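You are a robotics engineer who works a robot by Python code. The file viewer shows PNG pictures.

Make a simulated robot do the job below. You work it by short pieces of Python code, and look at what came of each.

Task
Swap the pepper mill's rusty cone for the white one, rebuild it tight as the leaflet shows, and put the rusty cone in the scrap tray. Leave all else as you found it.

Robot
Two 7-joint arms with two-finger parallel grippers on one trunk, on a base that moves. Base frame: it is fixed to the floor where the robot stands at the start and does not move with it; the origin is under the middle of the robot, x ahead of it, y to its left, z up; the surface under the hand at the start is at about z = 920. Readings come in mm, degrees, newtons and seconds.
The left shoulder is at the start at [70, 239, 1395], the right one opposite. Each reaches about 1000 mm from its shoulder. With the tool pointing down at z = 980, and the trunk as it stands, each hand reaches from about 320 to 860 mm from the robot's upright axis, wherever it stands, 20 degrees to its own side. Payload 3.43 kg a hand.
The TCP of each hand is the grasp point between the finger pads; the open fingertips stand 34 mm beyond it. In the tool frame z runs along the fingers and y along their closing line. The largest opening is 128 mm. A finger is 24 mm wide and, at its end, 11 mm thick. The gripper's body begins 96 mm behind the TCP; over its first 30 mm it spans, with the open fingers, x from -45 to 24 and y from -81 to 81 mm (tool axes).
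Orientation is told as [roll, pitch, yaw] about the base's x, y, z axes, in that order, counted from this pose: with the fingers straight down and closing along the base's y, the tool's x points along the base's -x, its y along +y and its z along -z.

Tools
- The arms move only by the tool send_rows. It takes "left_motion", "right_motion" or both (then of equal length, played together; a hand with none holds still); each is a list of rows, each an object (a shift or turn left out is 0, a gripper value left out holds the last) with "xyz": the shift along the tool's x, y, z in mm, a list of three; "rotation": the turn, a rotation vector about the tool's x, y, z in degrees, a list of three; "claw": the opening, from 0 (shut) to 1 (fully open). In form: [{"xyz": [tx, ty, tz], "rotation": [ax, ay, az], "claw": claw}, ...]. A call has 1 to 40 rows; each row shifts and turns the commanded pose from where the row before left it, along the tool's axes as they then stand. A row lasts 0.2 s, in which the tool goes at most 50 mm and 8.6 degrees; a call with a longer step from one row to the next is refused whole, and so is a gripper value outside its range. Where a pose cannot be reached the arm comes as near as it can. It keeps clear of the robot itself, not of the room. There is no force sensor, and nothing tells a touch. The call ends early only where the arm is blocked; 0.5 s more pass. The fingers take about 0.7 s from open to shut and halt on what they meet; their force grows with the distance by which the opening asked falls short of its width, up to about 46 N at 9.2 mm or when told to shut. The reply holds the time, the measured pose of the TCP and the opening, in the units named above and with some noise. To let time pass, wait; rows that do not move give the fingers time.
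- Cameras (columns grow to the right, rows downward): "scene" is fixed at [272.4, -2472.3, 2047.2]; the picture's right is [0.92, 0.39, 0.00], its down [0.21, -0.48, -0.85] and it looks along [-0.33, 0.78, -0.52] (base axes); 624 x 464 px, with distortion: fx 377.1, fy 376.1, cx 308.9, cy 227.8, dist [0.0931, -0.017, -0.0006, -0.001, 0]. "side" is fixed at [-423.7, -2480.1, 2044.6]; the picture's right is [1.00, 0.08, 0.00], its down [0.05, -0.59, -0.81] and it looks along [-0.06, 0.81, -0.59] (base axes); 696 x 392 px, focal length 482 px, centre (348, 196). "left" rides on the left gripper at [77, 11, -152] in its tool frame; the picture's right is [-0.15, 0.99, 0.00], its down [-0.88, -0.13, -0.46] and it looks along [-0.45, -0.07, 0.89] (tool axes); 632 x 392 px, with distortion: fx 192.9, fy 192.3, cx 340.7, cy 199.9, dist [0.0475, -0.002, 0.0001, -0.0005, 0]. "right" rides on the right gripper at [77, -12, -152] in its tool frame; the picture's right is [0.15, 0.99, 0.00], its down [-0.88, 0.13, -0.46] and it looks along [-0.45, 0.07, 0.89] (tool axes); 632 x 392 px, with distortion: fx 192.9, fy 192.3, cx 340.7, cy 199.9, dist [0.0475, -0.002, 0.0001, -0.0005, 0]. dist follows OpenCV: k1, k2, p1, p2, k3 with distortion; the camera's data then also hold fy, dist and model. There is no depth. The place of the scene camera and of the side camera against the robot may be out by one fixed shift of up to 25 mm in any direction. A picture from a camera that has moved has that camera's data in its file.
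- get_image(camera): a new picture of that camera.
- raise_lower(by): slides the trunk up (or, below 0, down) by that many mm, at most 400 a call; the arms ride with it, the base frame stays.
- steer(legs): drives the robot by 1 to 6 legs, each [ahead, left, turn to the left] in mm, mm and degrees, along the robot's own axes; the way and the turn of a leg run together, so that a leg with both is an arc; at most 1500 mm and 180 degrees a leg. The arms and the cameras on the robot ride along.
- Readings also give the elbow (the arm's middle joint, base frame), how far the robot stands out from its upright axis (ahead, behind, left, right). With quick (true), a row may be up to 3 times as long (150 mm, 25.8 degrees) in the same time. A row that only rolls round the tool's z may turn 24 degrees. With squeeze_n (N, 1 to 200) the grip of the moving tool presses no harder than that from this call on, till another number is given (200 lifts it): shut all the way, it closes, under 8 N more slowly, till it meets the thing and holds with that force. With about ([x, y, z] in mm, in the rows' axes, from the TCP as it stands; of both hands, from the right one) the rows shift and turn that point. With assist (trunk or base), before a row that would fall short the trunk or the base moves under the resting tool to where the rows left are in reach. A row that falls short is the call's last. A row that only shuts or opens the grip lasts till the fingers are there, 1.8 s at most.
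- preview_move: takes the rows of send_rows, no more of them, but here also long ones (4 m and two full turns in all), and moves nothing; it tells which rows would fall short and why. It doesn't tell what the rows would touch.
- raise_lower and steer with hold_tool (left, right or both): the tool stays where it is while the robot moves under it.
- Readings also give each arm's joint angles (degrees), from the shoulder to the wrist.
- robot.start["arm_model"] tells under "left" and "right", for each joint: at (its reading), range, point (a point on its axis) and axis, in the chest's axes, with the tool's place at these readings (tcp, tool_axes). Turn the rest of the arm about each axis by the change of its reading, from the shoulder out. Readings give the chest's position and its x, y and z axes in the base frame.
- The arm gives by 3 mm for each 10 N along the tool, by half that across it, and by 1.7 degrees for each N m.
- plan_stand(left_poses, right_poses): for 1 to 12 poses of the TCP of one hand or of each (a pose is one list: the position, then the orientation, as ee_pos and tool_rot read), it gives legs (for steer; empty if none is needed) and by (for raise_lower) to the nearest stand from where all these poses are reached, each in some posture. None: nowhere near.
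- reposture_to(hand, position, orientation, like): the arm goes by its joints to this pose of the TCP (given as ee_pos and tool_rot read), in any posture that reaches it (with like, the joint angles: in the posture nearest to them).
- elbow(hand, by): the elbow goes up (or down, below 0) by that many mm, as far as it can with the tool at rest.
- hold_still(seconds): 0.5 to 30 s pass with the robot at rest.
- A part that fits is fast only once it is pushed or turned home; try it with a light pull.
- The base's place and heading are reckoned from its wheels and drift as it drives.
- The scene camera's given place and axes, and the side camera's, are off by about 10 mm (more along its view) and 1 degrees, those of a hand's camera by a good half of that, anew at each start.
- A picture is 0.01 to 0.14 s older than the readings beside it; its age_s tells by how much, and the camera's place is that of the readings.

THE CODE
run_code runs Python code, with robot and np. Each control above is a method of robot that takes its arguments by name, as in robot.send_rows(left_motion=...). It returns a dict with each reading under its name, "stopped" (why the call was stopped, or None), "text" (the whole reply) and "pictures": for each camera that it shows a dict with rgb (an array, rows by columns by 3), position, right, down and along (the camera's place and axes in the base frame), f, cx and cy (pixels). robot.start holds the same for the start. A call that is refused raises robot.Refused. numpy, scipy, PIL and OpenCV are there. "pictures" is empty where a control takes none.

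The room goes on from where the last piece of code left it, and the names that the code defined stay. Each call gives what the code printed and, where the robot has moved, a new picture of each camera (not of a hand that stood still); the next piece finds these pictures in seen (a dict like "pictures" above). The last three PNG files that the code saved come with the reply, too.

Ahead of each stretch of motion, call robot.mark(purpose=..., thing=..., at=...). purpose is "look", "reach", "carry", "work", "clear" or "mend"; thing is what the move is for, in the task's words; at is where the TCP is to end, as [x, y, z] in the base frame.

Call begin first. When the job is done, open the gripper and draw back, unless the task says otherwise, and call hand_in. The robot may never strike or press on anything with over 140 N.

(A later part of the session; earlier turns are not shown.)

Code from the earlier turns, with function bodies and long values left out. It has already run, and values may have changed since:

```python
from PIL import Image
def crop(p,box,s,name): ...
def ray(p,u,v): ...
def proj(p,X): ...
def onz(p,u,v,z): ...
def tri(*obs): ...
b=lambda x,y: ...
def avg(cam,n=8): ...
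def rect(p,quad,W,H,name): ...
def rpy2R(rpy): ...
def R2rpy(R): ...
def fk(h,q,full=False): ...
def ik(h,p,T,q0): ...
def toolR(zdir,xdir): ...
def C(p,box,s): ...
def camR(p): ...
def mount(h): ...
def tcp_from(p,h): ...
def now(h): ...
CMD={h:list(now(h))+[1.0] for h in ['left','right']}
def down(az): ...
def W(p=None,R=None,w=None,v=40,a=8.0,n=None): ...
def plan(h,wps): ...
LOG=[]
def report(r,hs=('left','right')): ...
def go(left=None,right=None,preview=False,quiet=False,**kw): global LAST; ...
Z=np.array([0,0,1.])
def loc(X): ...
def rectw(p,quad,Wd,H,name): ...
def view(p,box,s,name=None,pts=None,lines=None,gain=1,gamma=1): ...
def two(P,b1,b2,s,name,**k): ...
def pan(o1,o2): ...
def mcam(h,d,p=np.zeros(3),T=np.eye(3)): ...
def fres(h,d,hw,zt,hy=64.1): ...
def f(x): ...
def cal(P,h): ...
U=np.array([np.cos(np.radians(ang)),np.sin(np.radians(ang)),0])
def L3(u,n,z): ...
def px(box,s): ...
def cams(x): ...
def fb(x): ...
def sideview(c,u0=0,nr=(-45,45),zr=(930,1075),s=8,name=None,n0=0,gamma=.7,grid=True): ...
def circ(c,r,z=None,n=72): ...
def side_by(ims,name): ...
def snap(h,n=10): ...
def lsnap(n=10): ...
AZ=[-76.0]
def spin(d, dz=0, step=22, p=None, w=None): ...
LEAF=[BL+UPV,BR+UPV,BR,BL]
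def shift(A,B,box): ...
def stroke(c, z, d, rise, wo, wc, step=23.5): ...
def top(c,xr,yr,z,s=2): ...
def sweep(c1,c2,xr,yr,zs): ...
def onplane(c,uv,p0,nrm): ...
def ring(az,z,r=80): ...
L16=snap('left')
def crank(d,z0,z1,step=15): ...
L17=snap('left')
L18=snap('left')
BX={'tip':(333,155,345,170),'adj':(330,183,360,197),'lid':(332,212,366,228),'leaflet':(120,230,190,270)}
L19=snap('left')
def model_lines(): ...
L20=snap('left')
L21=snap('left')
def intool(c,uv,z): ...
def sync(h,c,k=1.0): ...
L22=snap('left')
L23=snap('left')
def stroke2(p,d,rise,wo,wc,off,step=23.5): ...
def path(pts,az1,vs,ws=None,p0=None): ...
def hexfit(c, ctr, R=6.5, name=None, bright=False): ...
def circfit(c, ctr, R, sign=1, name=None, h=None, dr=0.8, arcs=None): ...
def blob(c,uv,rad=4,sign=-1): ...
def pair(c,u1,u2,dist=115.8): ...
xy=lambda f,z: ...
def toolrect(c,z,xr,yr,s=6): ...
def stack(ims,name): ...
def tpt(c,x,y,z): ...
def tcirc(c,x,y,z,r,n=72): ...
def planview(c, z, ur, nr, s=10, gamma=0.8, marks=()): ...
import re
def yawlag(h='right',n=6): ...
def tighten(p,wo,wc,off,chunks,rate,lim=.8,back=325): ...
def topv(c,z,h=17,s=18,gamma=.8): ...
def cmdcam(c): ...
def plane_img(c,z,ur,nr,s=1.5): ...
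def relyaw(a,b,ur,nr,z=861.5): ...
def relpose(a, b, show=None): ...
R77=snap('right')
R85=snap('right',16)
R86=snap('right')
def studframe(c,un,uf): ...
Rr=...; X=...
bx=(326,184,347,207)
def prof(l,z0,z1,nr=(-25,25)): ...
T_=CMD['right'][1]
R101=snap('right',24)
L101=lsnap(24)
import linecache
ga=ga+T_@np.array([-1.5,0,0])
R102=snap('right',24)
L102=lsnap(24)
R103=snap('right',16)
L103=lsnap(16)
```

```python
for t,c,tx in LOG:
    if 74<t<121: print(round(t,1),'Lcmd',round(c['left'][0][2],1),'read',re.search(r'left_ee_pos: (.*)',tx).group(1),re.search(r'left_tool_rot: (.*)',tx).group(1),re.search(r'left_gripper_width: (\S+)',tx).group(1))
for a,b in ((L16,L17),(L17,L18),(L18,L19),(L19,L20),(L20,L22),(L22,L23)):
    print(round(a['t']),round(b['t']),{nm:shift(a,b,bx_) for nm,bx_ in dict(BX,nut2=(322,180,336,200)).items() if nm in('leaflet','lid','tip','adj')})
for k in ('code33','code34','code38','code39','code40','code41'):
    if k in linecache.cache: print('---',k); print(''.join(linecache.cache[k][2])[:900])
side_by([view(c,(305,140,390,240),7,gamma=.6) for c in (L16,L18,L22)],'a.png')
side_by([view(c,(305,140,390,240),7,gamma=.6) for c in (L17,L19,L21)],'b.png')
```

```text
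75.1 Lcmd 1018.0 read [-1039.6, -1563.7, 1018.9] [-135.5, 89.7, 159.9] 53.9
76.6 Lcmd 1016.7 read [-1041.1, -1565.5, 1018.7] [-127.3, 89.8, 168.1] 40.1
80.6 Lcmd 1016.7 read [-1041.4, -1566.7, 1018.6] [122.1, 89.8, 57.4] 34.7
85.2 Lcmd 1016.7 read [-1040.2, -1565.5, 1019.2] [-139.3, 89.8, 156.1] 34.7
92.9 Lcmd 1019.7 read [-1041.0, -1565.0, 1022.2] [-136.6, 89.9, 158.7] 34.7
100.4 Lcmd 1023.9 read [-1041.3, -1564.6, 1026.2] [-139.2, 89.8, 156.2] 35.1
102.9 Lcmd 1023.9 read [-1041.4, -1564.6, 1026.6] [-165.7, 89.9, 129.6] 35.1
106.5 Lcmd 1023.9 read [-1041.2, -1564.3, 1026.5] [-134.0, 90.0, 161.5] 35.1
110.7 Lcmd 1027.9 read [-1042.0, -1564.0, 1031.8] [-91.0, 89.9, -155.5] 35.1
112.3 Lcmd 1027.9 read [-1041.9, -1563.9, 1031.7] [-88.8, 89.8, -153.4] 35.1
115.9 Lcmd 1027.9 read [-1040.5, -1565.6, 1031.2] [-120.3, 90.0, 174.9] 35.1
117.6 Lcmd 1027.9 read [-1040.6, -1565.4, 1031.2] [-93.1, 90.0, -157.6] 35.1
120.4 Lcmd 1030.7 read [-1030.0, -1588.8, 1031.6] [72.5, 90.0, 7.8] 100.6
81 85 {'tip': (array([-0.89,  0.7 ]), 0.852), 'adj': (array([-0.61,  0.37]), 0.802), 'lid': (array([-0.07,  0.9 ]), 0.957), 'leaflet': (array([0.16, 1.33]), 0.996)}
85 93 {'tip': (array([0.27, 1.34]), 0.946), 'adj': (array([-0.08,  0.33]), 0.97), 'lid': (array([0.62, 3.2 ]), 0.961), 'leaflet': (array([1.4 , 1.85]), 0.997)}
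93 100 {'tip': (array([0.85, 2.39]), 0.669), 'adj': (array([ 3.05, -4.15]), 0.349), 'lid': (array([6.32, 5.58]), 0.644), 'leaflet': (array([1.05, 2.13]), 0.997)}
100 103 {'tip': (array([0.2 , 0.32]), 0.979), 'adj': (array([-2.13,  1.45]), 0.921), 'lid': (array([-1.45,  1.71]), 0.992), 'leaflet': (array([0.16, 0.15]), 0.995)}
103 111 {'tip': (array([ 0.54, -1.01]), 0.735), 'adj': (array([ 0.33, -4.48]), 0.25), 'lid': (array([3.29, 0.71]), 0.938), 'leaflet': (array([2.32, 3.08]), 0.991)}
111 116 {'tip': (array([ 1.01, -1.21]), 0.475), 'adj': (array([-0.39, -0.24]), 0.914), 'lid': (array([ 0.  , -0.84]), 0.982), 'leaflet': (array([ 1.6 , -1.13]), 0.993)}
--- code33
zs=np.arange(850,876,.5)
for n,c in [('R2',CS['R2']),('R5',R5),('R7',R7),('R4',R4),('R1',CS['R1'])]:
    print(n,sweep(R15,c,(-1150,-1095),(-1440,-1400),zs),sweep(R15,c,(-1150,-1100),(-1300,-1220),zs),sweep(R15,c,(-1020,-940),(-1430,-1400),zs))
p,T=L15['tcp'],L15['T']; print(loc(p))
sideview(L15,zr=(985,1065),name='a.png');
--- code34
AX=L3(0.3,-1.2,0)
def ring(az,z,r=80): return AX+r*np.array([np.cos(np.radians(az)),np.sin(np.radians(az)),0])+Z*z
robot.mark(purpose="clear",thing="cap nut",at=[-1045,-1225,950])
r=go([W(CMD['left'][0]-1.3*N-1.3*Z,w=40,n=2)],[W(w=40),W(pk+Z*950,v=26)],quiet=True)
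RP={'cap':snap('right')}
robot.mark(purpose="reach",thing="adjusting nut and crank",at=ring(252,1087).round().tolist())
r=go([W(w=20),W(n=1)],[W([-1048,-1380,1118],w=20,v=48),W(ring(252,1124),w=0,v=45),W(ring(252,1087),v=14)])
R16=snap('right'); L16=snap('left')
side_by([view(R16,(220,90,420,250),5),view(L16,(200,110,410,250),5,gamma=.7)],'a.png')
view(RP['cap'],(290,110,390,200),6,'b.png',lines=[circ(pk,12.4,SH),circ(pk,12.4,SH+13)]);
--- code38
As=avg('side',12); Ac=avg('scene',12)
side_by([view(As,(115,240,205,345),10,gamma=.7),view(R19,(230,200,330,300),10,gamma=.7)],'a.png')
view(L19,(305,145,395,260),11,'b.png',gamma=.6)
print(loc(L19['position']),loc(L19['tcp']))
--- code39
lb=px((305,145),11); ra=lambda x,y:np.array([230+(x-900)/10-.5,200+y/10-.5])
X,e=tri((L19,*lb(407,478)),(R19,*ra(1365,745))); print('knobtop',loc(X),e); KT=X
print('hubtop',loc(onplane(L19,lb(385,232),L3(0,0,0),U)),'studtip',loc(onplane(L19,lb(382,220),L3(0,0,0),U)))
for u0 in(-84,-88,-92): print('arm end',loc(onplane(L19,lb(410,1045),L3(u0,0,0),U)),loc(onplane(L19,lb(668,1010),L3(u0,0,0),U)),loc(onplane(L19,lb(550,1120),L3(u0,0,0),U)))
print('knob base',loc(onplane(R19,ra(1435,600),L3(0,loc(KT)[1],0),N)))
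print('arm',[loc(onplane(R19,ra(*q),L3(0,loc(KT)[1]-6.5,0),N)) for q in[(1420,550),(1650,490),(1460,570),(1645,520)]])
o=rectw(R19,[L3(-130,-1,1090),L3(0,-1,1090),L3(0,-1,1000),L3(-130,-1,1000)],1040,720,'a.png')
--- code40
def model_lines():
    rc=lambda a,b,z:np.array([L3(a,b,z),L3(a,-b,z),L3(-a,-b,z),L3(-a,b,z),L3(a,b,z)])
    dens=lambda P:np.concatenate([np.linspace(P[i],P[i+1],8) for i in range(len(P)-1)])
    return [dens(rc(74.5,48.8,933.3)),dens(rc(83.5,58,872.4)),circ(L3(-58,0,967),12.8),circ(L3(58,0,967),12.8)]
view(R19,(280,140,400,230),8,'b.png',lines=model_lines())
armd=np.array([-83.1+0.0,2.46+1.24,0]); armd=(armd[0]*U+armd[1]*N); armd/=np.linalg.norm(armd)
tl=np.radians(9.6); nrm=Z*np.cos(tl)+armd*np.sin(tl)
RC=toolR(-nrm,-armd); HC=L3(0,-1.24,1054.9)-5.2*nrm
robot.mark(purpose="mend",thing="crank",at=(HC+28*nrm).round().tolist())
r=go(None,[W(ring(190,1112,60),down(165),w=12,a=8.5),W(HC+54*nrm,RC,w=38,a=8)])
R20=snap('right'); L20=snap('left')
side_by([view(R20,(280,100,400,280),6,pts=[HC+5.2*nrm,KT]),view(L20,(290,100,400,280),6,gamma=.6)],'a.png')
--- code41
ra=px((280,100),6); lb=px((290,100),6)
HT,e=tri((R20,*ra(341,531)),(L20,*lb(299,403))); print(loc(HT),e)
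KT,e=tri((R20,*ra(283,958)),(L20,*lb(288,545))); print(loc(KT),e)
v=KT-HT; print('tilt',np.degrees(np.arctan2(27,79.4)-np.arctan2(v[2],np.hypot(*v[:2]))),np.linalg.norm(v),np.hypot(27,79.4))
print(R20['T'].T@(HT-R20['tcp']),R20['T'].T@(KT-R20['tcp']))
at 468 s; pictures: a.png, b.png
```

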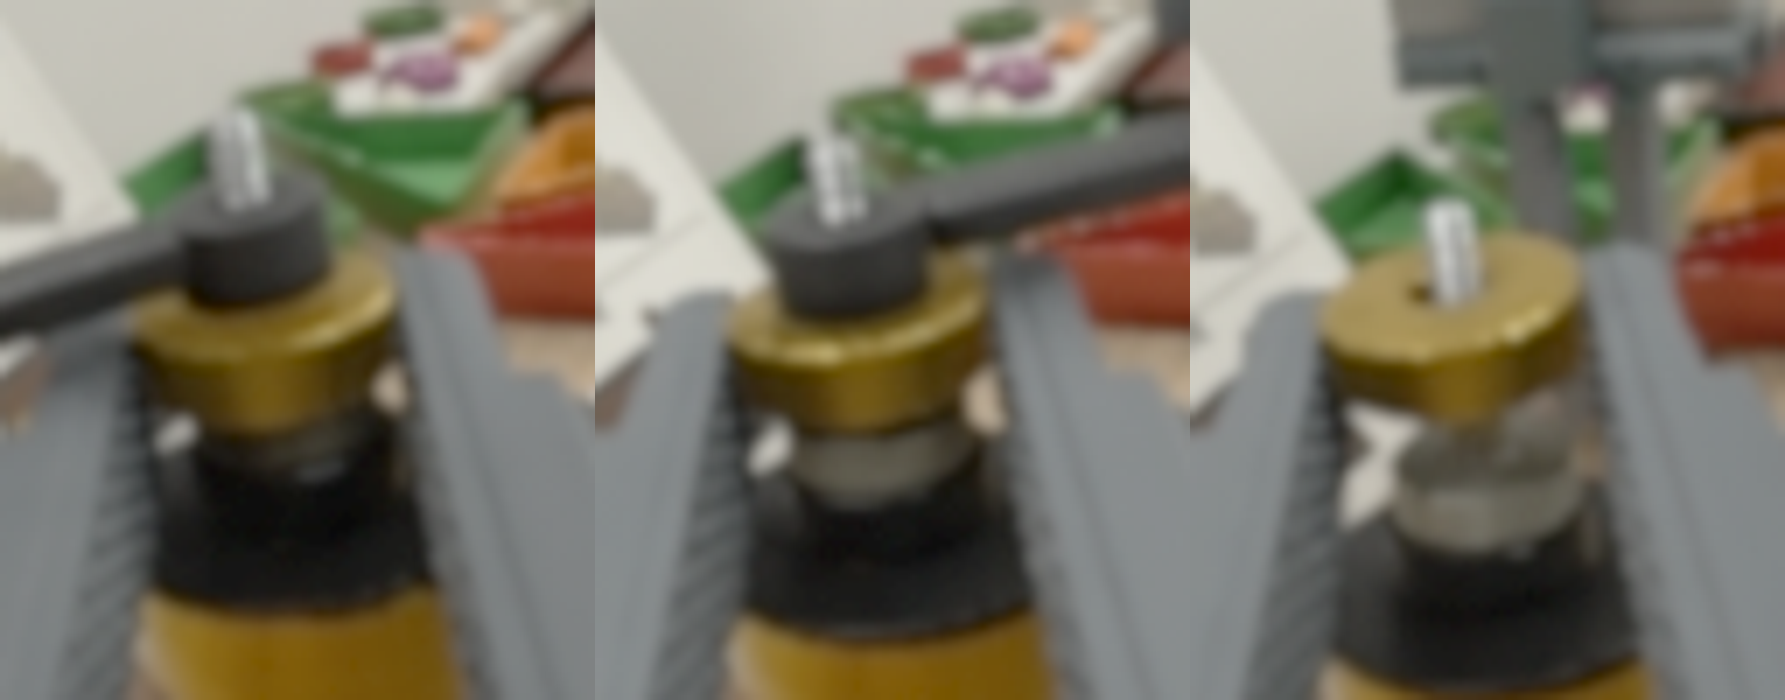

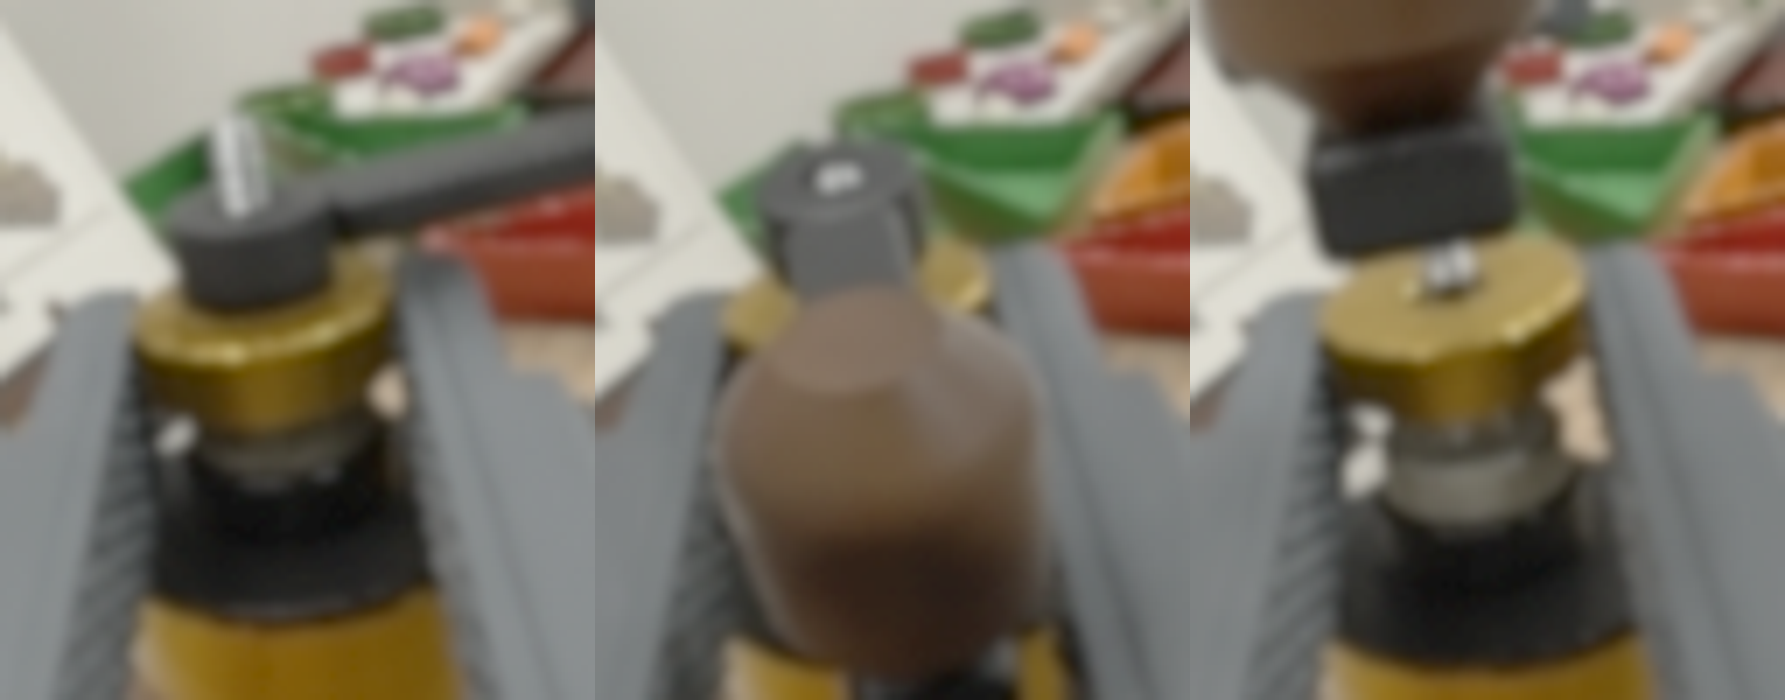

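```python
L103=lsnap(40); R103=snap('right',30)
sideview(L103,0,(-24,22),(1024,1050),40,'a.png',gamma=1,grid=False)
# leaflet step 9 from the closest views
def leafcrop(c,y0,y1,s0,s1,sc=7):
    P=lambda y,s:(lambda f:(LEAF[3]*(1-f)+LEAF[2]*f)*(1-s)+(LEAF[0]*(1-f)+LEAF[1]*f)*s)((y-LEAF[3][1])/(LEAF[2][1]-LEAF[3][1]))
    return Image.fromarray(rectw(c,[P(y0,s1),P(y1,s1),P(y1,s0),P(y0,s0)],int((y1-y0)*sc),int((s1-s0)*299*sc),None))
side_by([leafcrop(c,-1490,-1265,.2,.55,4) for c in (R77,R85)],'b.png')
side_by([view(R77,(60,0,300,130),4),view(R86,(440,120,632,330),4)],'c.png')
```

```text
at 468 s; pictures: a.png, b.png, c.png
```

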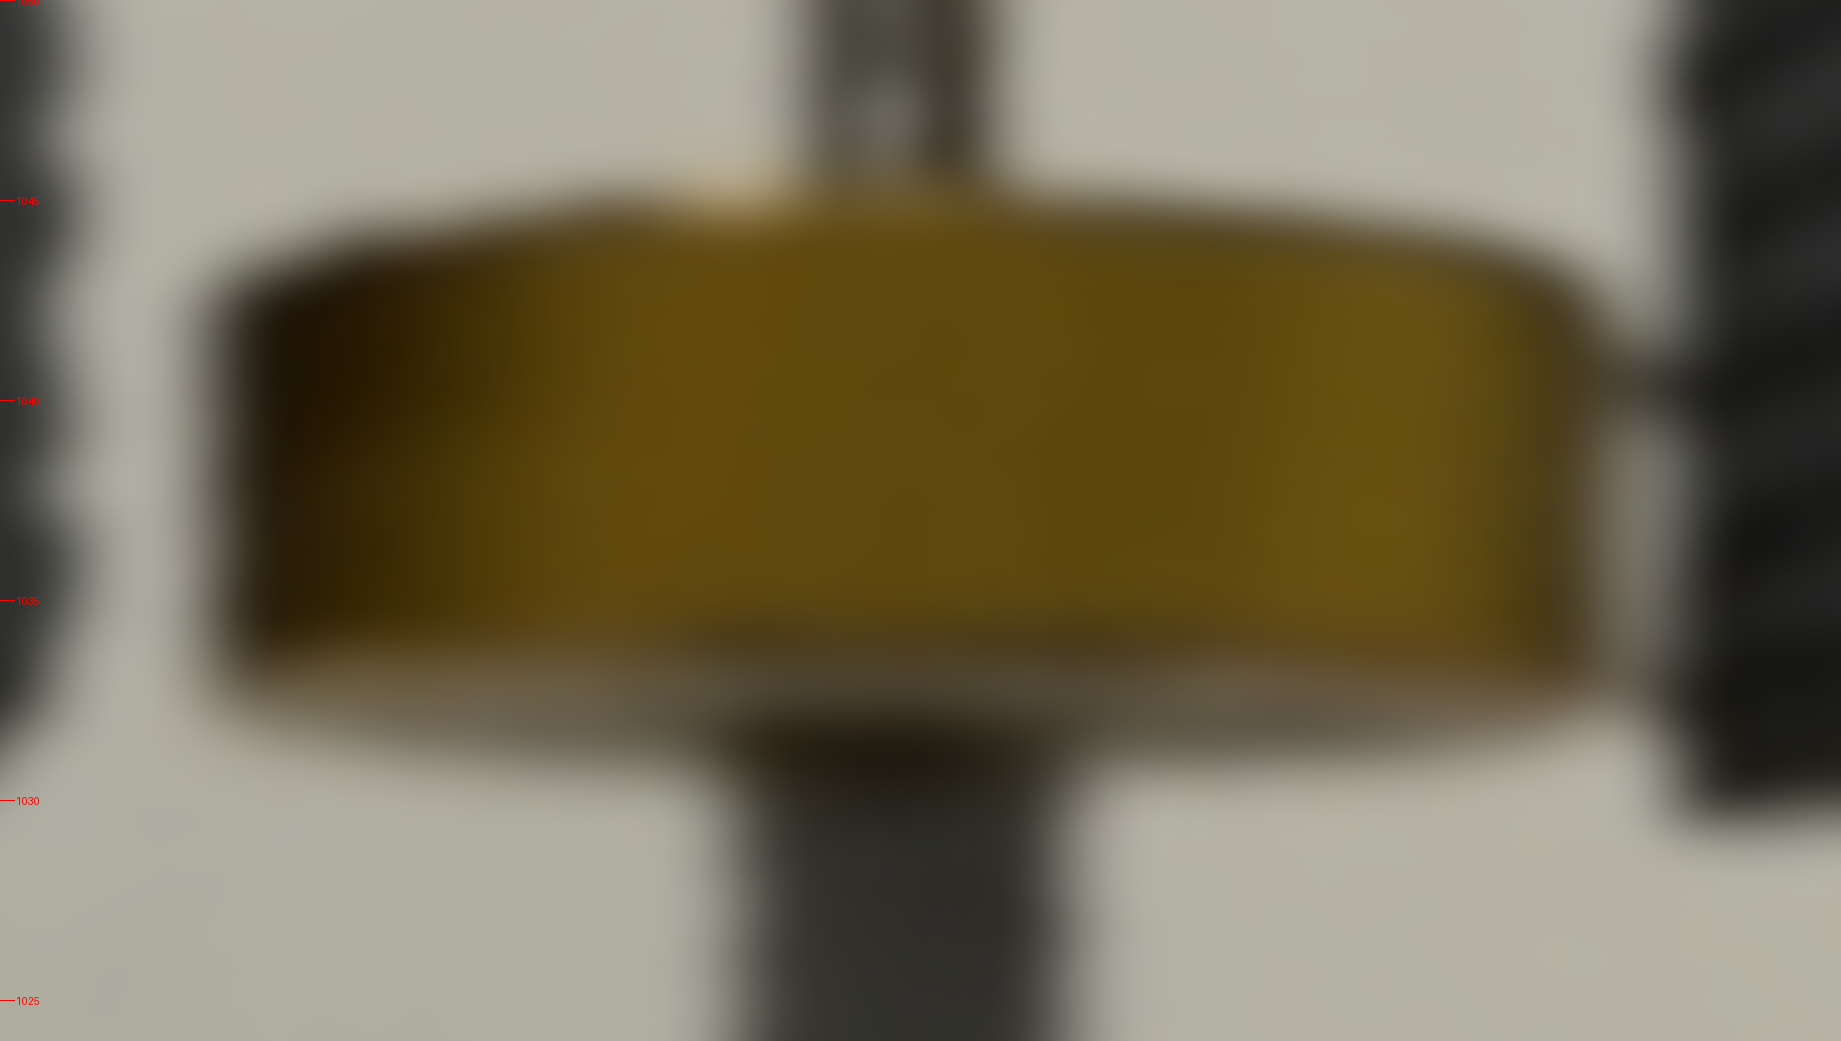

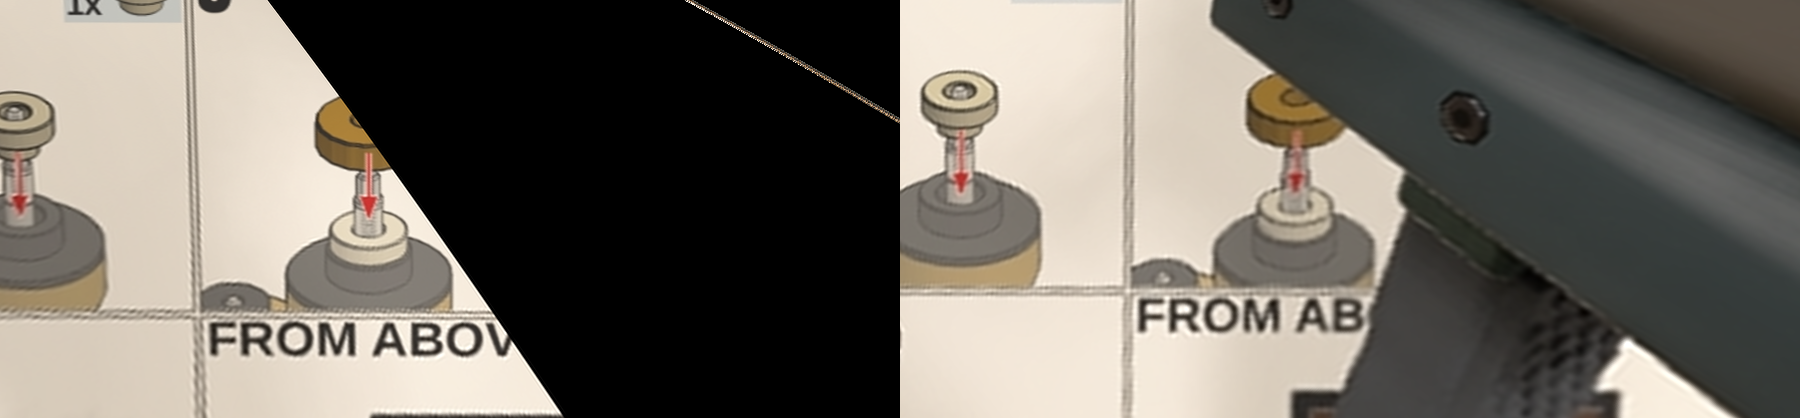

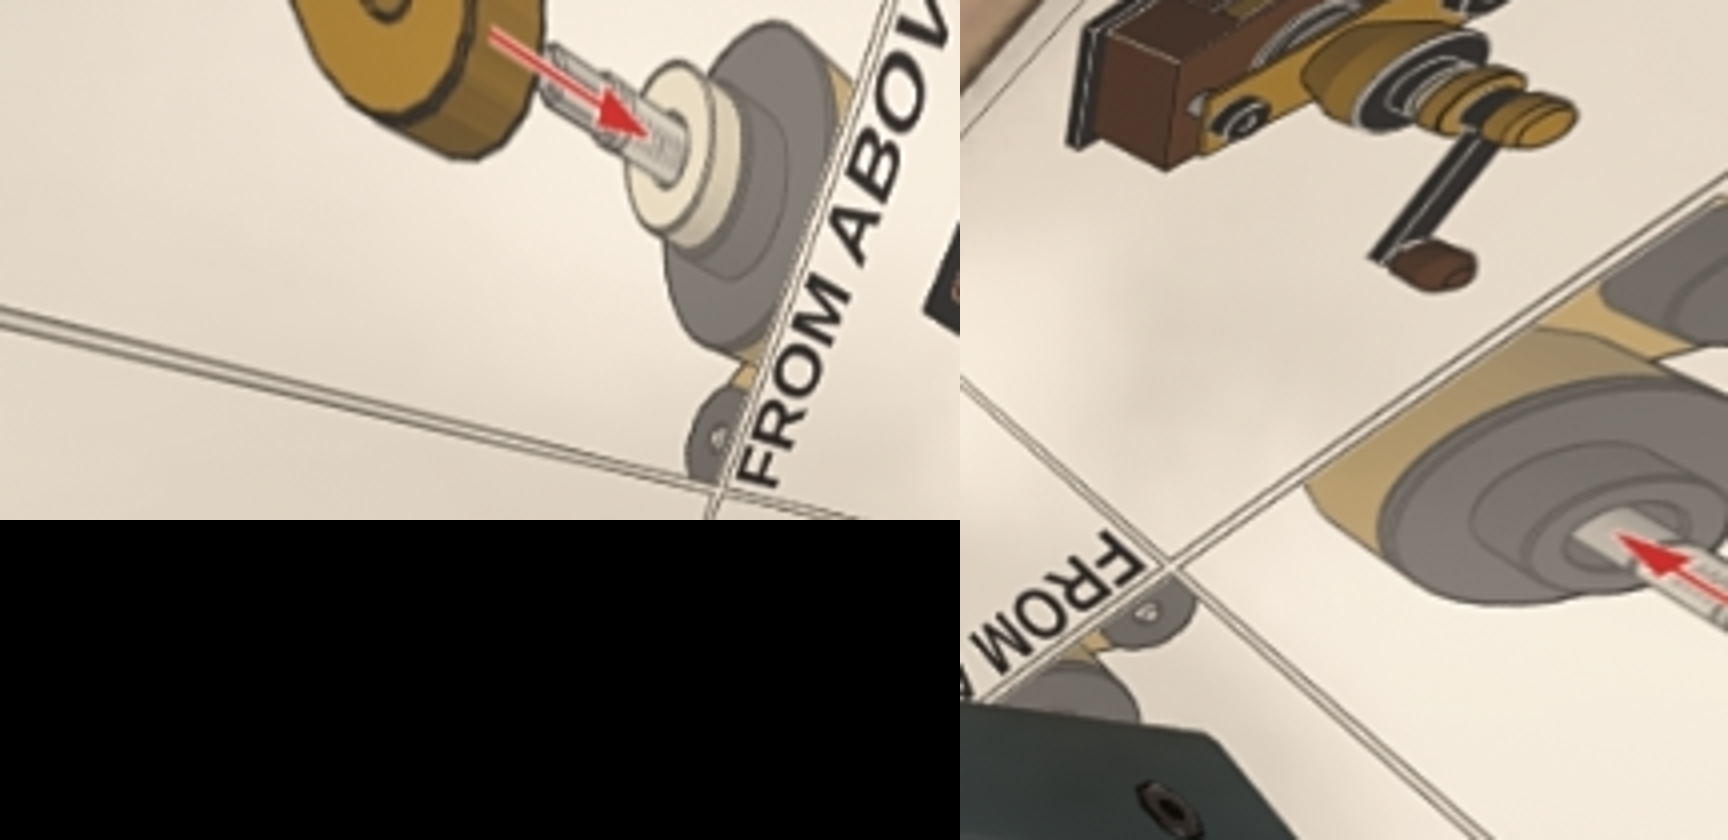

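```python
robot.mark(purpose='reach',thing='adjusting nut',at=(ga+Z*1063).tolist())
ga=L3(2.2,1.4,0)
go(right=spin(205.3-AZ[0],dz=-4,p=ga+Z*1068,step=20))
R104=snap('right',30); L104=lsnap(24)
X,Rr,s_=circfit(R104,tpt(R104,0,0,20.5),17.0,0,dr=.6); tn=R104['T'].T@(X-R104['tcp']); print(tn,Rr)
side_by([sideview(L104,0,(-35,35),(1000,1066),12),view(R104,(312,172,362,226),20,gamma=.8,lines=[tcirc(R104,tn[0],tn[1],20.5,Rr),tcirc(R104,tn[0],tn[1],20.5,5.5),tcirc(R104,tn[0],tn[1],9.3,2.5)])],'a.png')
```

```text
Traceback (most recent call last):
  File "code155", line 4, in <module>
    go(right=spin(205.3-AZ[0],dz=-4,p=ga+Z*1068,step=20))
    ~~^^^^^^^^^^^^^^^^^^^^^^^^^^^^^^^^^^^^^^^^^^^^^^^^^^^
  File "code10", line 43, in go
    r=robot.send_rows(**args,**kw); LAST=r
Refused: row 1 steps farther than a row can; nothing moved
at 468 s; pictures: scene, side
```

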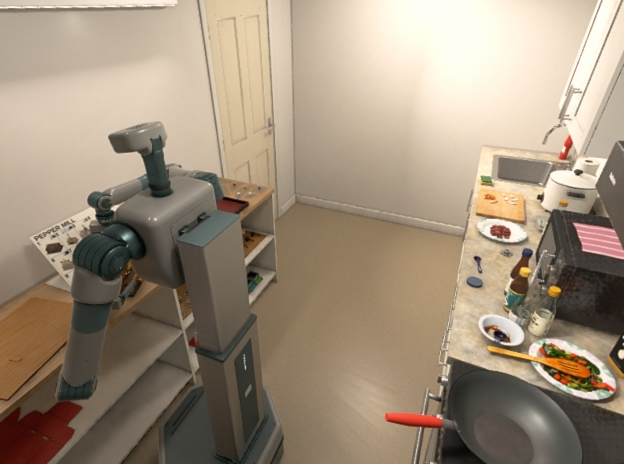

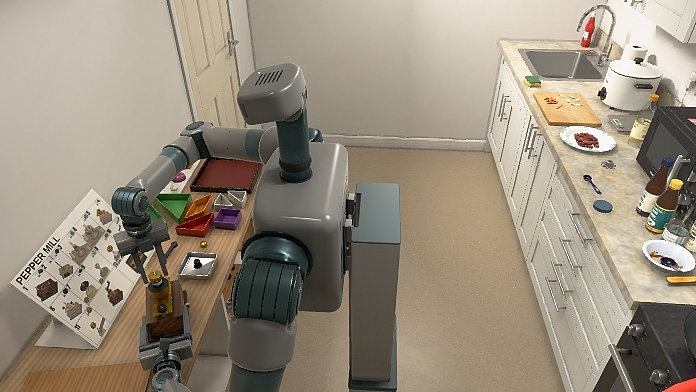

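```python
AZ[0]=128.0; print(loc(CMD['right'][0]))
robot.mark(purpose='reach',thing='adjusting nut',at=(ga+Z*1063).tolist())
go(right=path([ga+Z*1068],136,[10])+spin(205.3-136,dz=-4,p=ga+Z*1068,step=20))
R104=snap('right',30); L104=lsnap(24)
X,Rr,s_=circfit(R104,tpt(R104,0,0,20.5),17.0,0,dr=.6); tn=R104['T'].T@(X-R104['tcp']); print(tn,Rr,AZ)
side_by([sideview(L104,0,(-35,35),(1000,1066),12),view(R104,(312,172,362,226),20,gamma=.8,lines=[tcirc(R104,tn[0],tn[1],20.5,Rr),tcirc(R104,tn[0],tn[1],20.5,5.5),tcirc(R104,tn[0],tn[1],9.3,2.5)])],'a.png')
```

```text
[   0.36    0.48 1069.  ]
t 469.4 stopped None {"right joints allow a turn about the tool's z of": [300.0, -50.0]} 
right cam-tcp [-1043.93 -1549.65  1062.47] read [-1044.1, -1549.4, 1062.3] err [ 0.89 -1.43 -1.53] rot [-0.01 -0.07 -0.1 ] w 43.9 q [79.0, 34.3, -91.5, 117.1, 78.3, -87.2, -120.8]
[-0.79 -1.73 20.5 ] 17.573961893322753 [205.3]
at 469 s; pictures: scene, right, side, a.png
```

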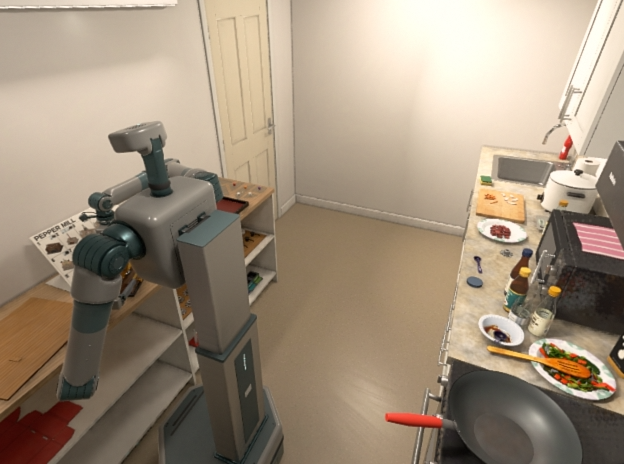

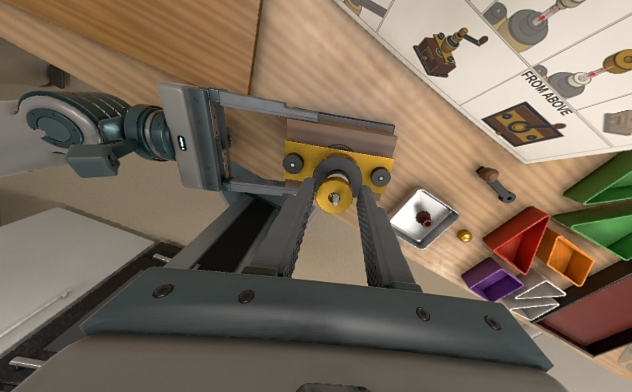

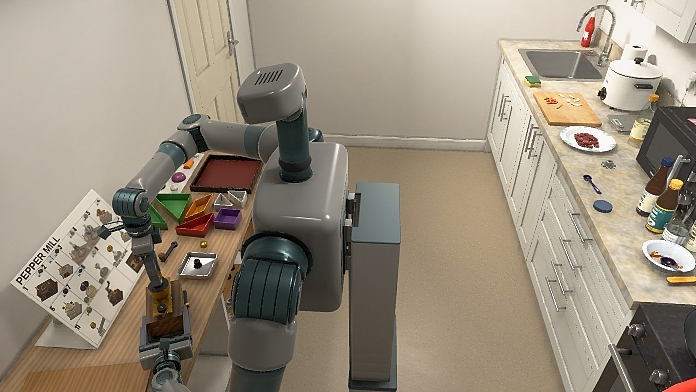

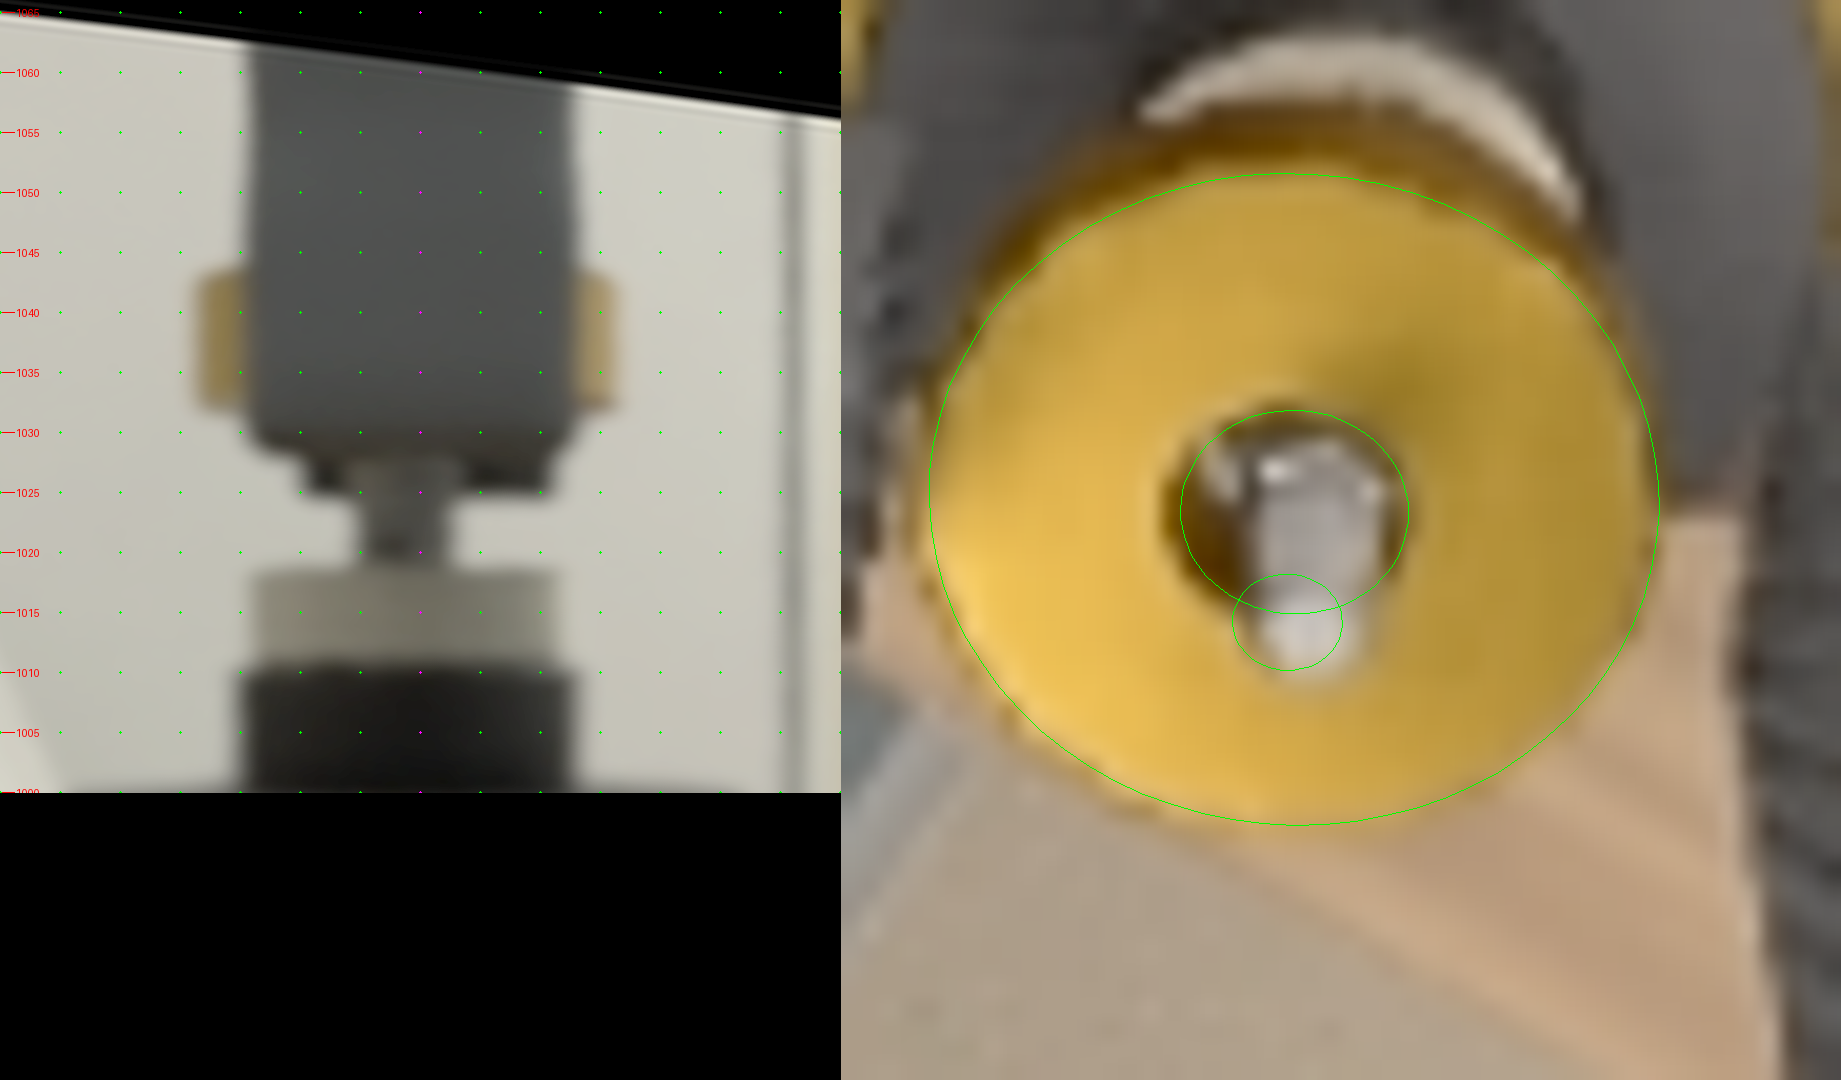

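```python
p=CMD['right'][0]+U*4.6
robot.mark(purpose='mend',thing='adjusting nut',at=p.tolist())
go(right=[W(p-U*2.6,v=2),W(p,v=.65)])
R105=snap('right',20); L105=lsnap(16)
side_by([sideview(L105,0,(-35,35),(1000,1066),12),view(R105,(308,170,358,224),20,gamma=.8)],'a.png')
```

```text
t 470.5 stopped None {"right joints allow a turn about the tool's z of": [300.0, -50.0]} 
right cam-tcp [-1046.54 -1545.86  1063.11] read [-1047.4, -1545.7, 1062.2] err [ 0.25 -1.81 -0.89] rot [-0.04 -0.21 -0.13] w 43.9 q [79.0, 34.7, -91.5, 116.8, 78.4, -87.2, -121.3]
at 471 s; pictures: scene, right, side, a.png
```

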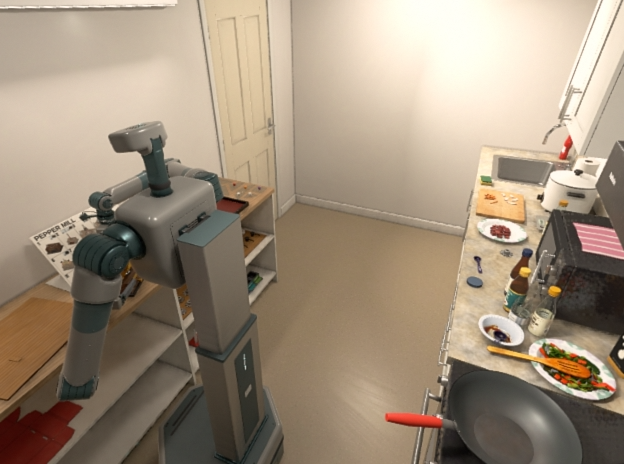

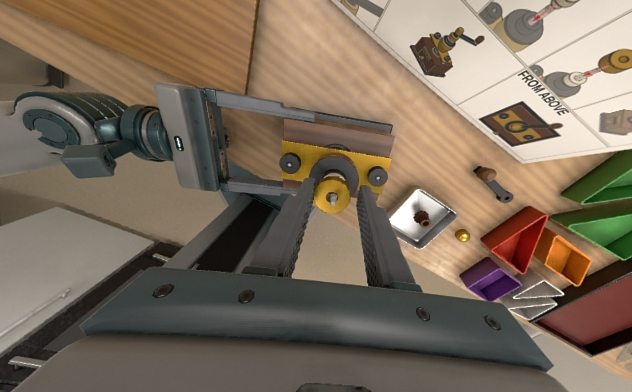

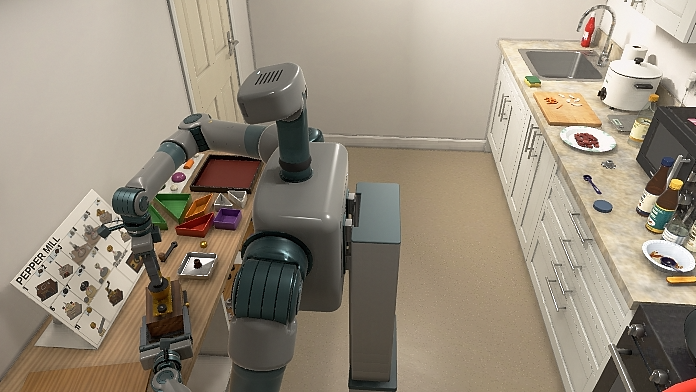

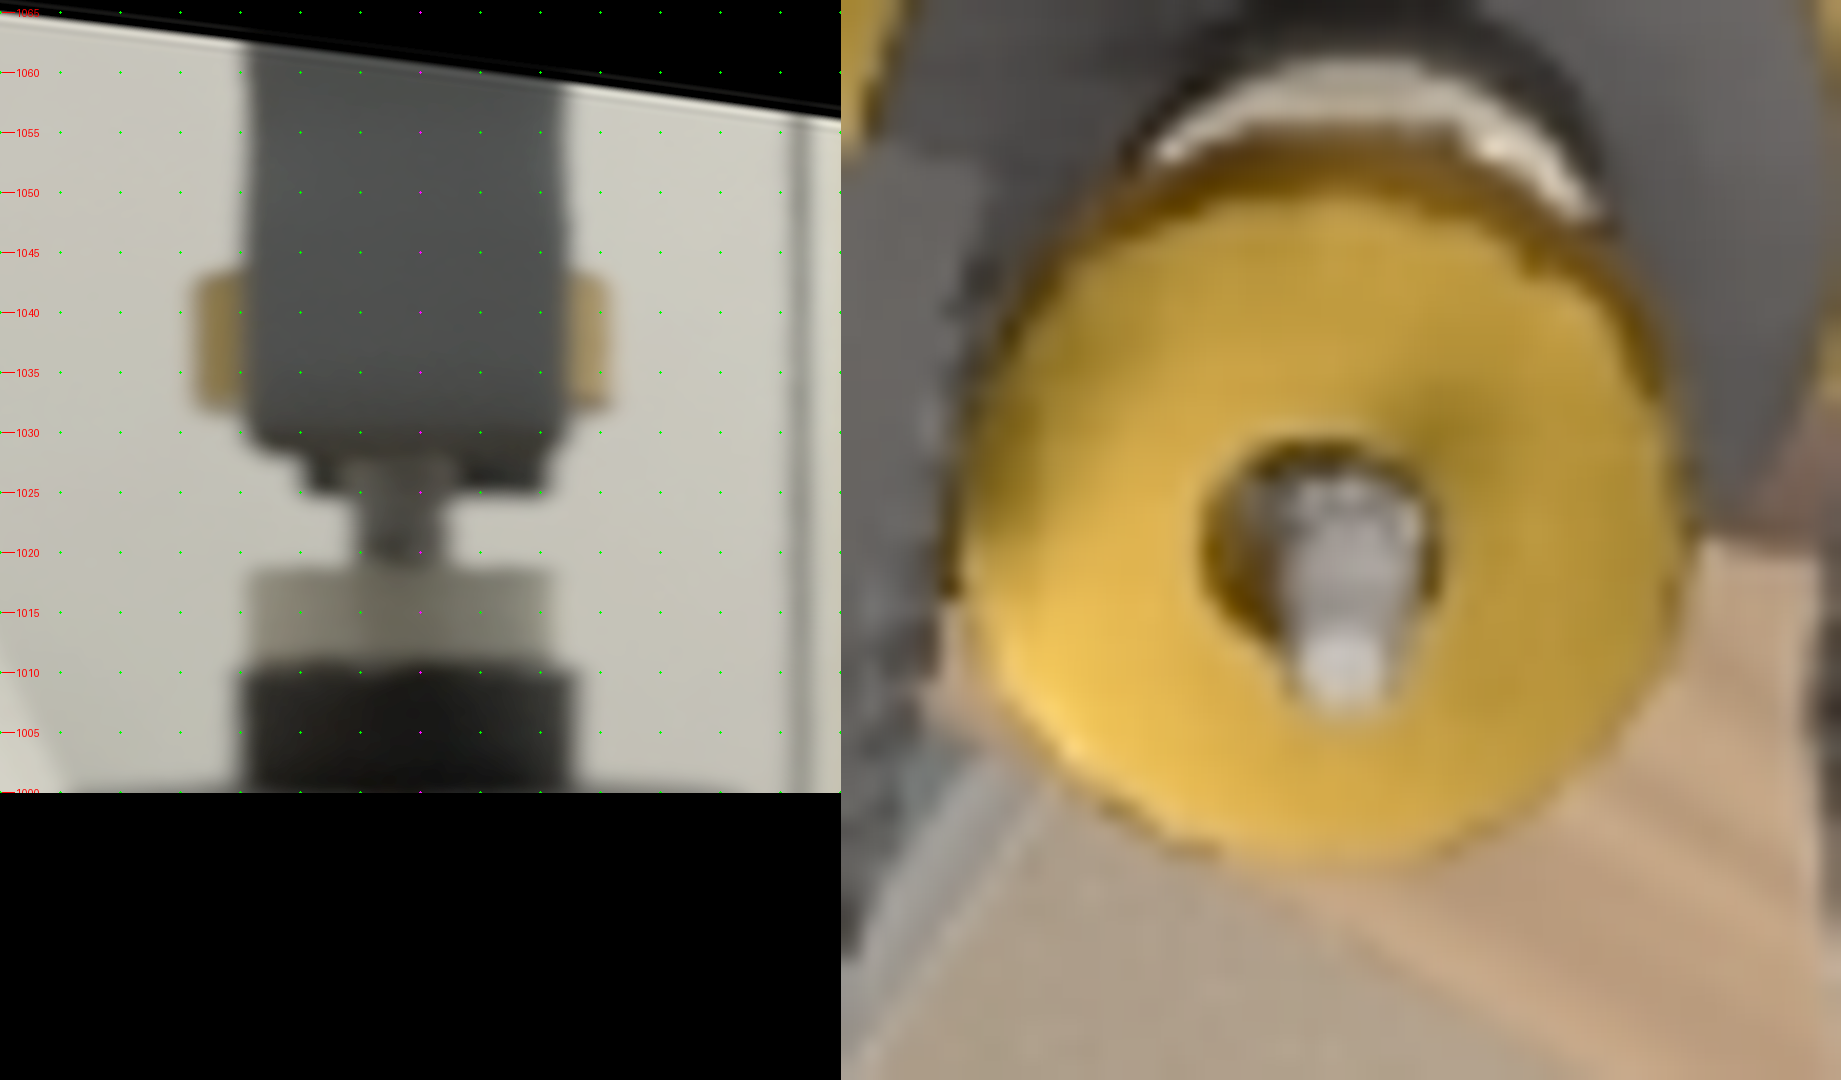

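```python
p=CMD['right'][0]+U*2.6
robot.mark(purpose='mend',thing='adjusting nut',at=p.tolist())
go(right=[W(p,v=.65)])
R106=snap('right',20); L106=lsnap(16)
side_by([sideview(L106,0,(-35,35),(1000,1066),12),view(R106,(308,170,358,224),20,gamma=.8)],'a.png')
```

```text
t 471.6 stopped None {"right joints allow a turn about the tool's z of": [300.0, -50.0]} 
right cam-tcp [-1047.84 -1544.22  1060.72] read [-1046.6, -1543.5, 1062.2] err [ 0.06 -2.52 -3.28] rot [-0.09 -0.17 -0.15] w 43.9 q [79.0, 34.9, -91.5, 116.7, 78.4, -87.1, -121.7]
at 472 s; pictures: scene, side, a.png
```

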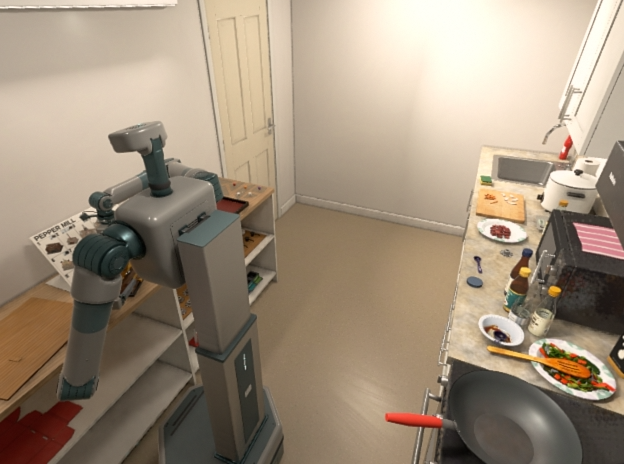

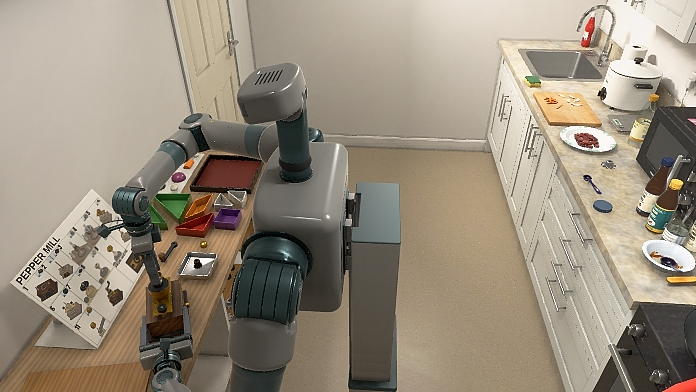

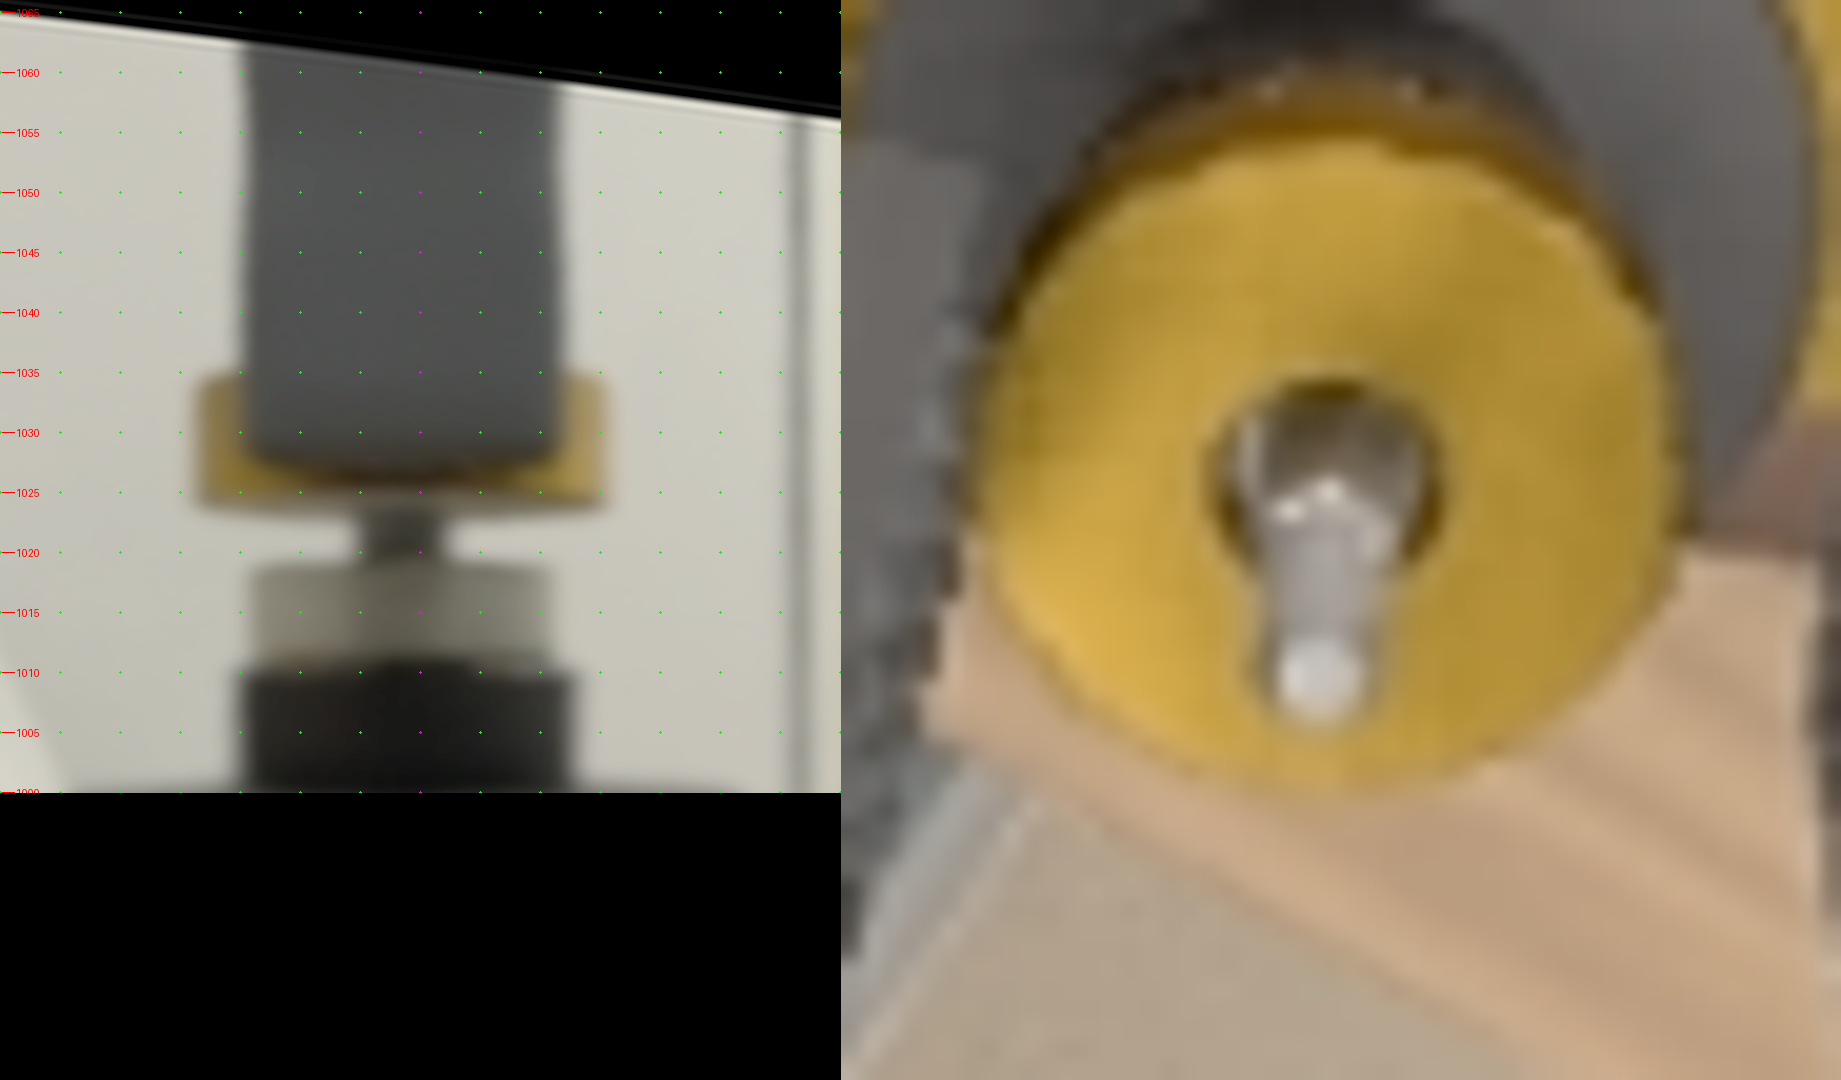

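```python
uvs=proj(R106,[L3(-56,1,970),L3(59.7,1,970)])
m_,an_,_,_=studframe(R106,uvs[0],uvs[1]); d_=m_-R106['tcp']; d_[2]=0
ga=CMD['right'][0]+d_; ga[2]=0; print(loc(m_),an_,'centre cmd',loc(ga))
assert abs(loc(ga)[0]-2.5)<1.8 and abs(loc(ga)[1]-1.5)<2
robot.mark(purpose='work',thing='adjusting nut',at=(ga+Z*1050).tolist())
go(right=path([ga+Z*1060],213,[10])+spin(35,dz=-5.5,p=ga+Z*1060,step=18)+[W(w=18)])
R107=snap('right',16); L107=lsnap(16)
go(right=[W(ga+Z*1051.5)]+spin(-325,dz=-1.1,p=ga+Z*1051.5,step=20))
R108=snap('right',16); L108=lsnap(16)
side_by([sideview(l,0,(-35,35),(1000,1060),14) for l in (L107,L108)],'a.png')
side_by([view(c,(320,180,354,222),22,gamma=.8) for c in (R107,R108)],'b.png')
```

```text
code88:6: RuntimeWarning: invalid value encountered in scalar divide
  u,v=(w*X).sum()/w.sum(),(w*Y).sum()/w.sum()
Traceback (most recent call last):
  File "code159", line 3, in <module>
    m_,an_,_,_=studframe(R106,uvs[0],uvs[1]); d_=m_-R106['tcp']; d_[2]=0
               ~~~~~~~~~^^^^^^^^^^^^^^^^^^^^
  File "code128", line 3, in studframe
    un,uf=[blob(c,x,3,1) for x in (un,uf)]
           ~~~~^^^^^^^^^
  File "code88", line 4, in blob
    X,Y=np.meshgrid(np.arange(int(u)-rad-3,int(u)+rad+5),np.arange(int(v)-rad-3,int(v)+rad+5)); d=np.hypot(X-u,Y-v); G=g[Y,X]
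                              ~~~^^^
ValueError: cannot convert float NaN to integer
at 472 s; pictures: none, as the robot has not moved
```

```python
print(uvs)
view(R106,(270,140,400,205),14,'a.png',pts=[L3(-56,1,970),L3(59.7,1,970)])
```

```text
[[287.83 165.  ]
 [377.29 177.79]]
at 472 s; pictures: a.png
```

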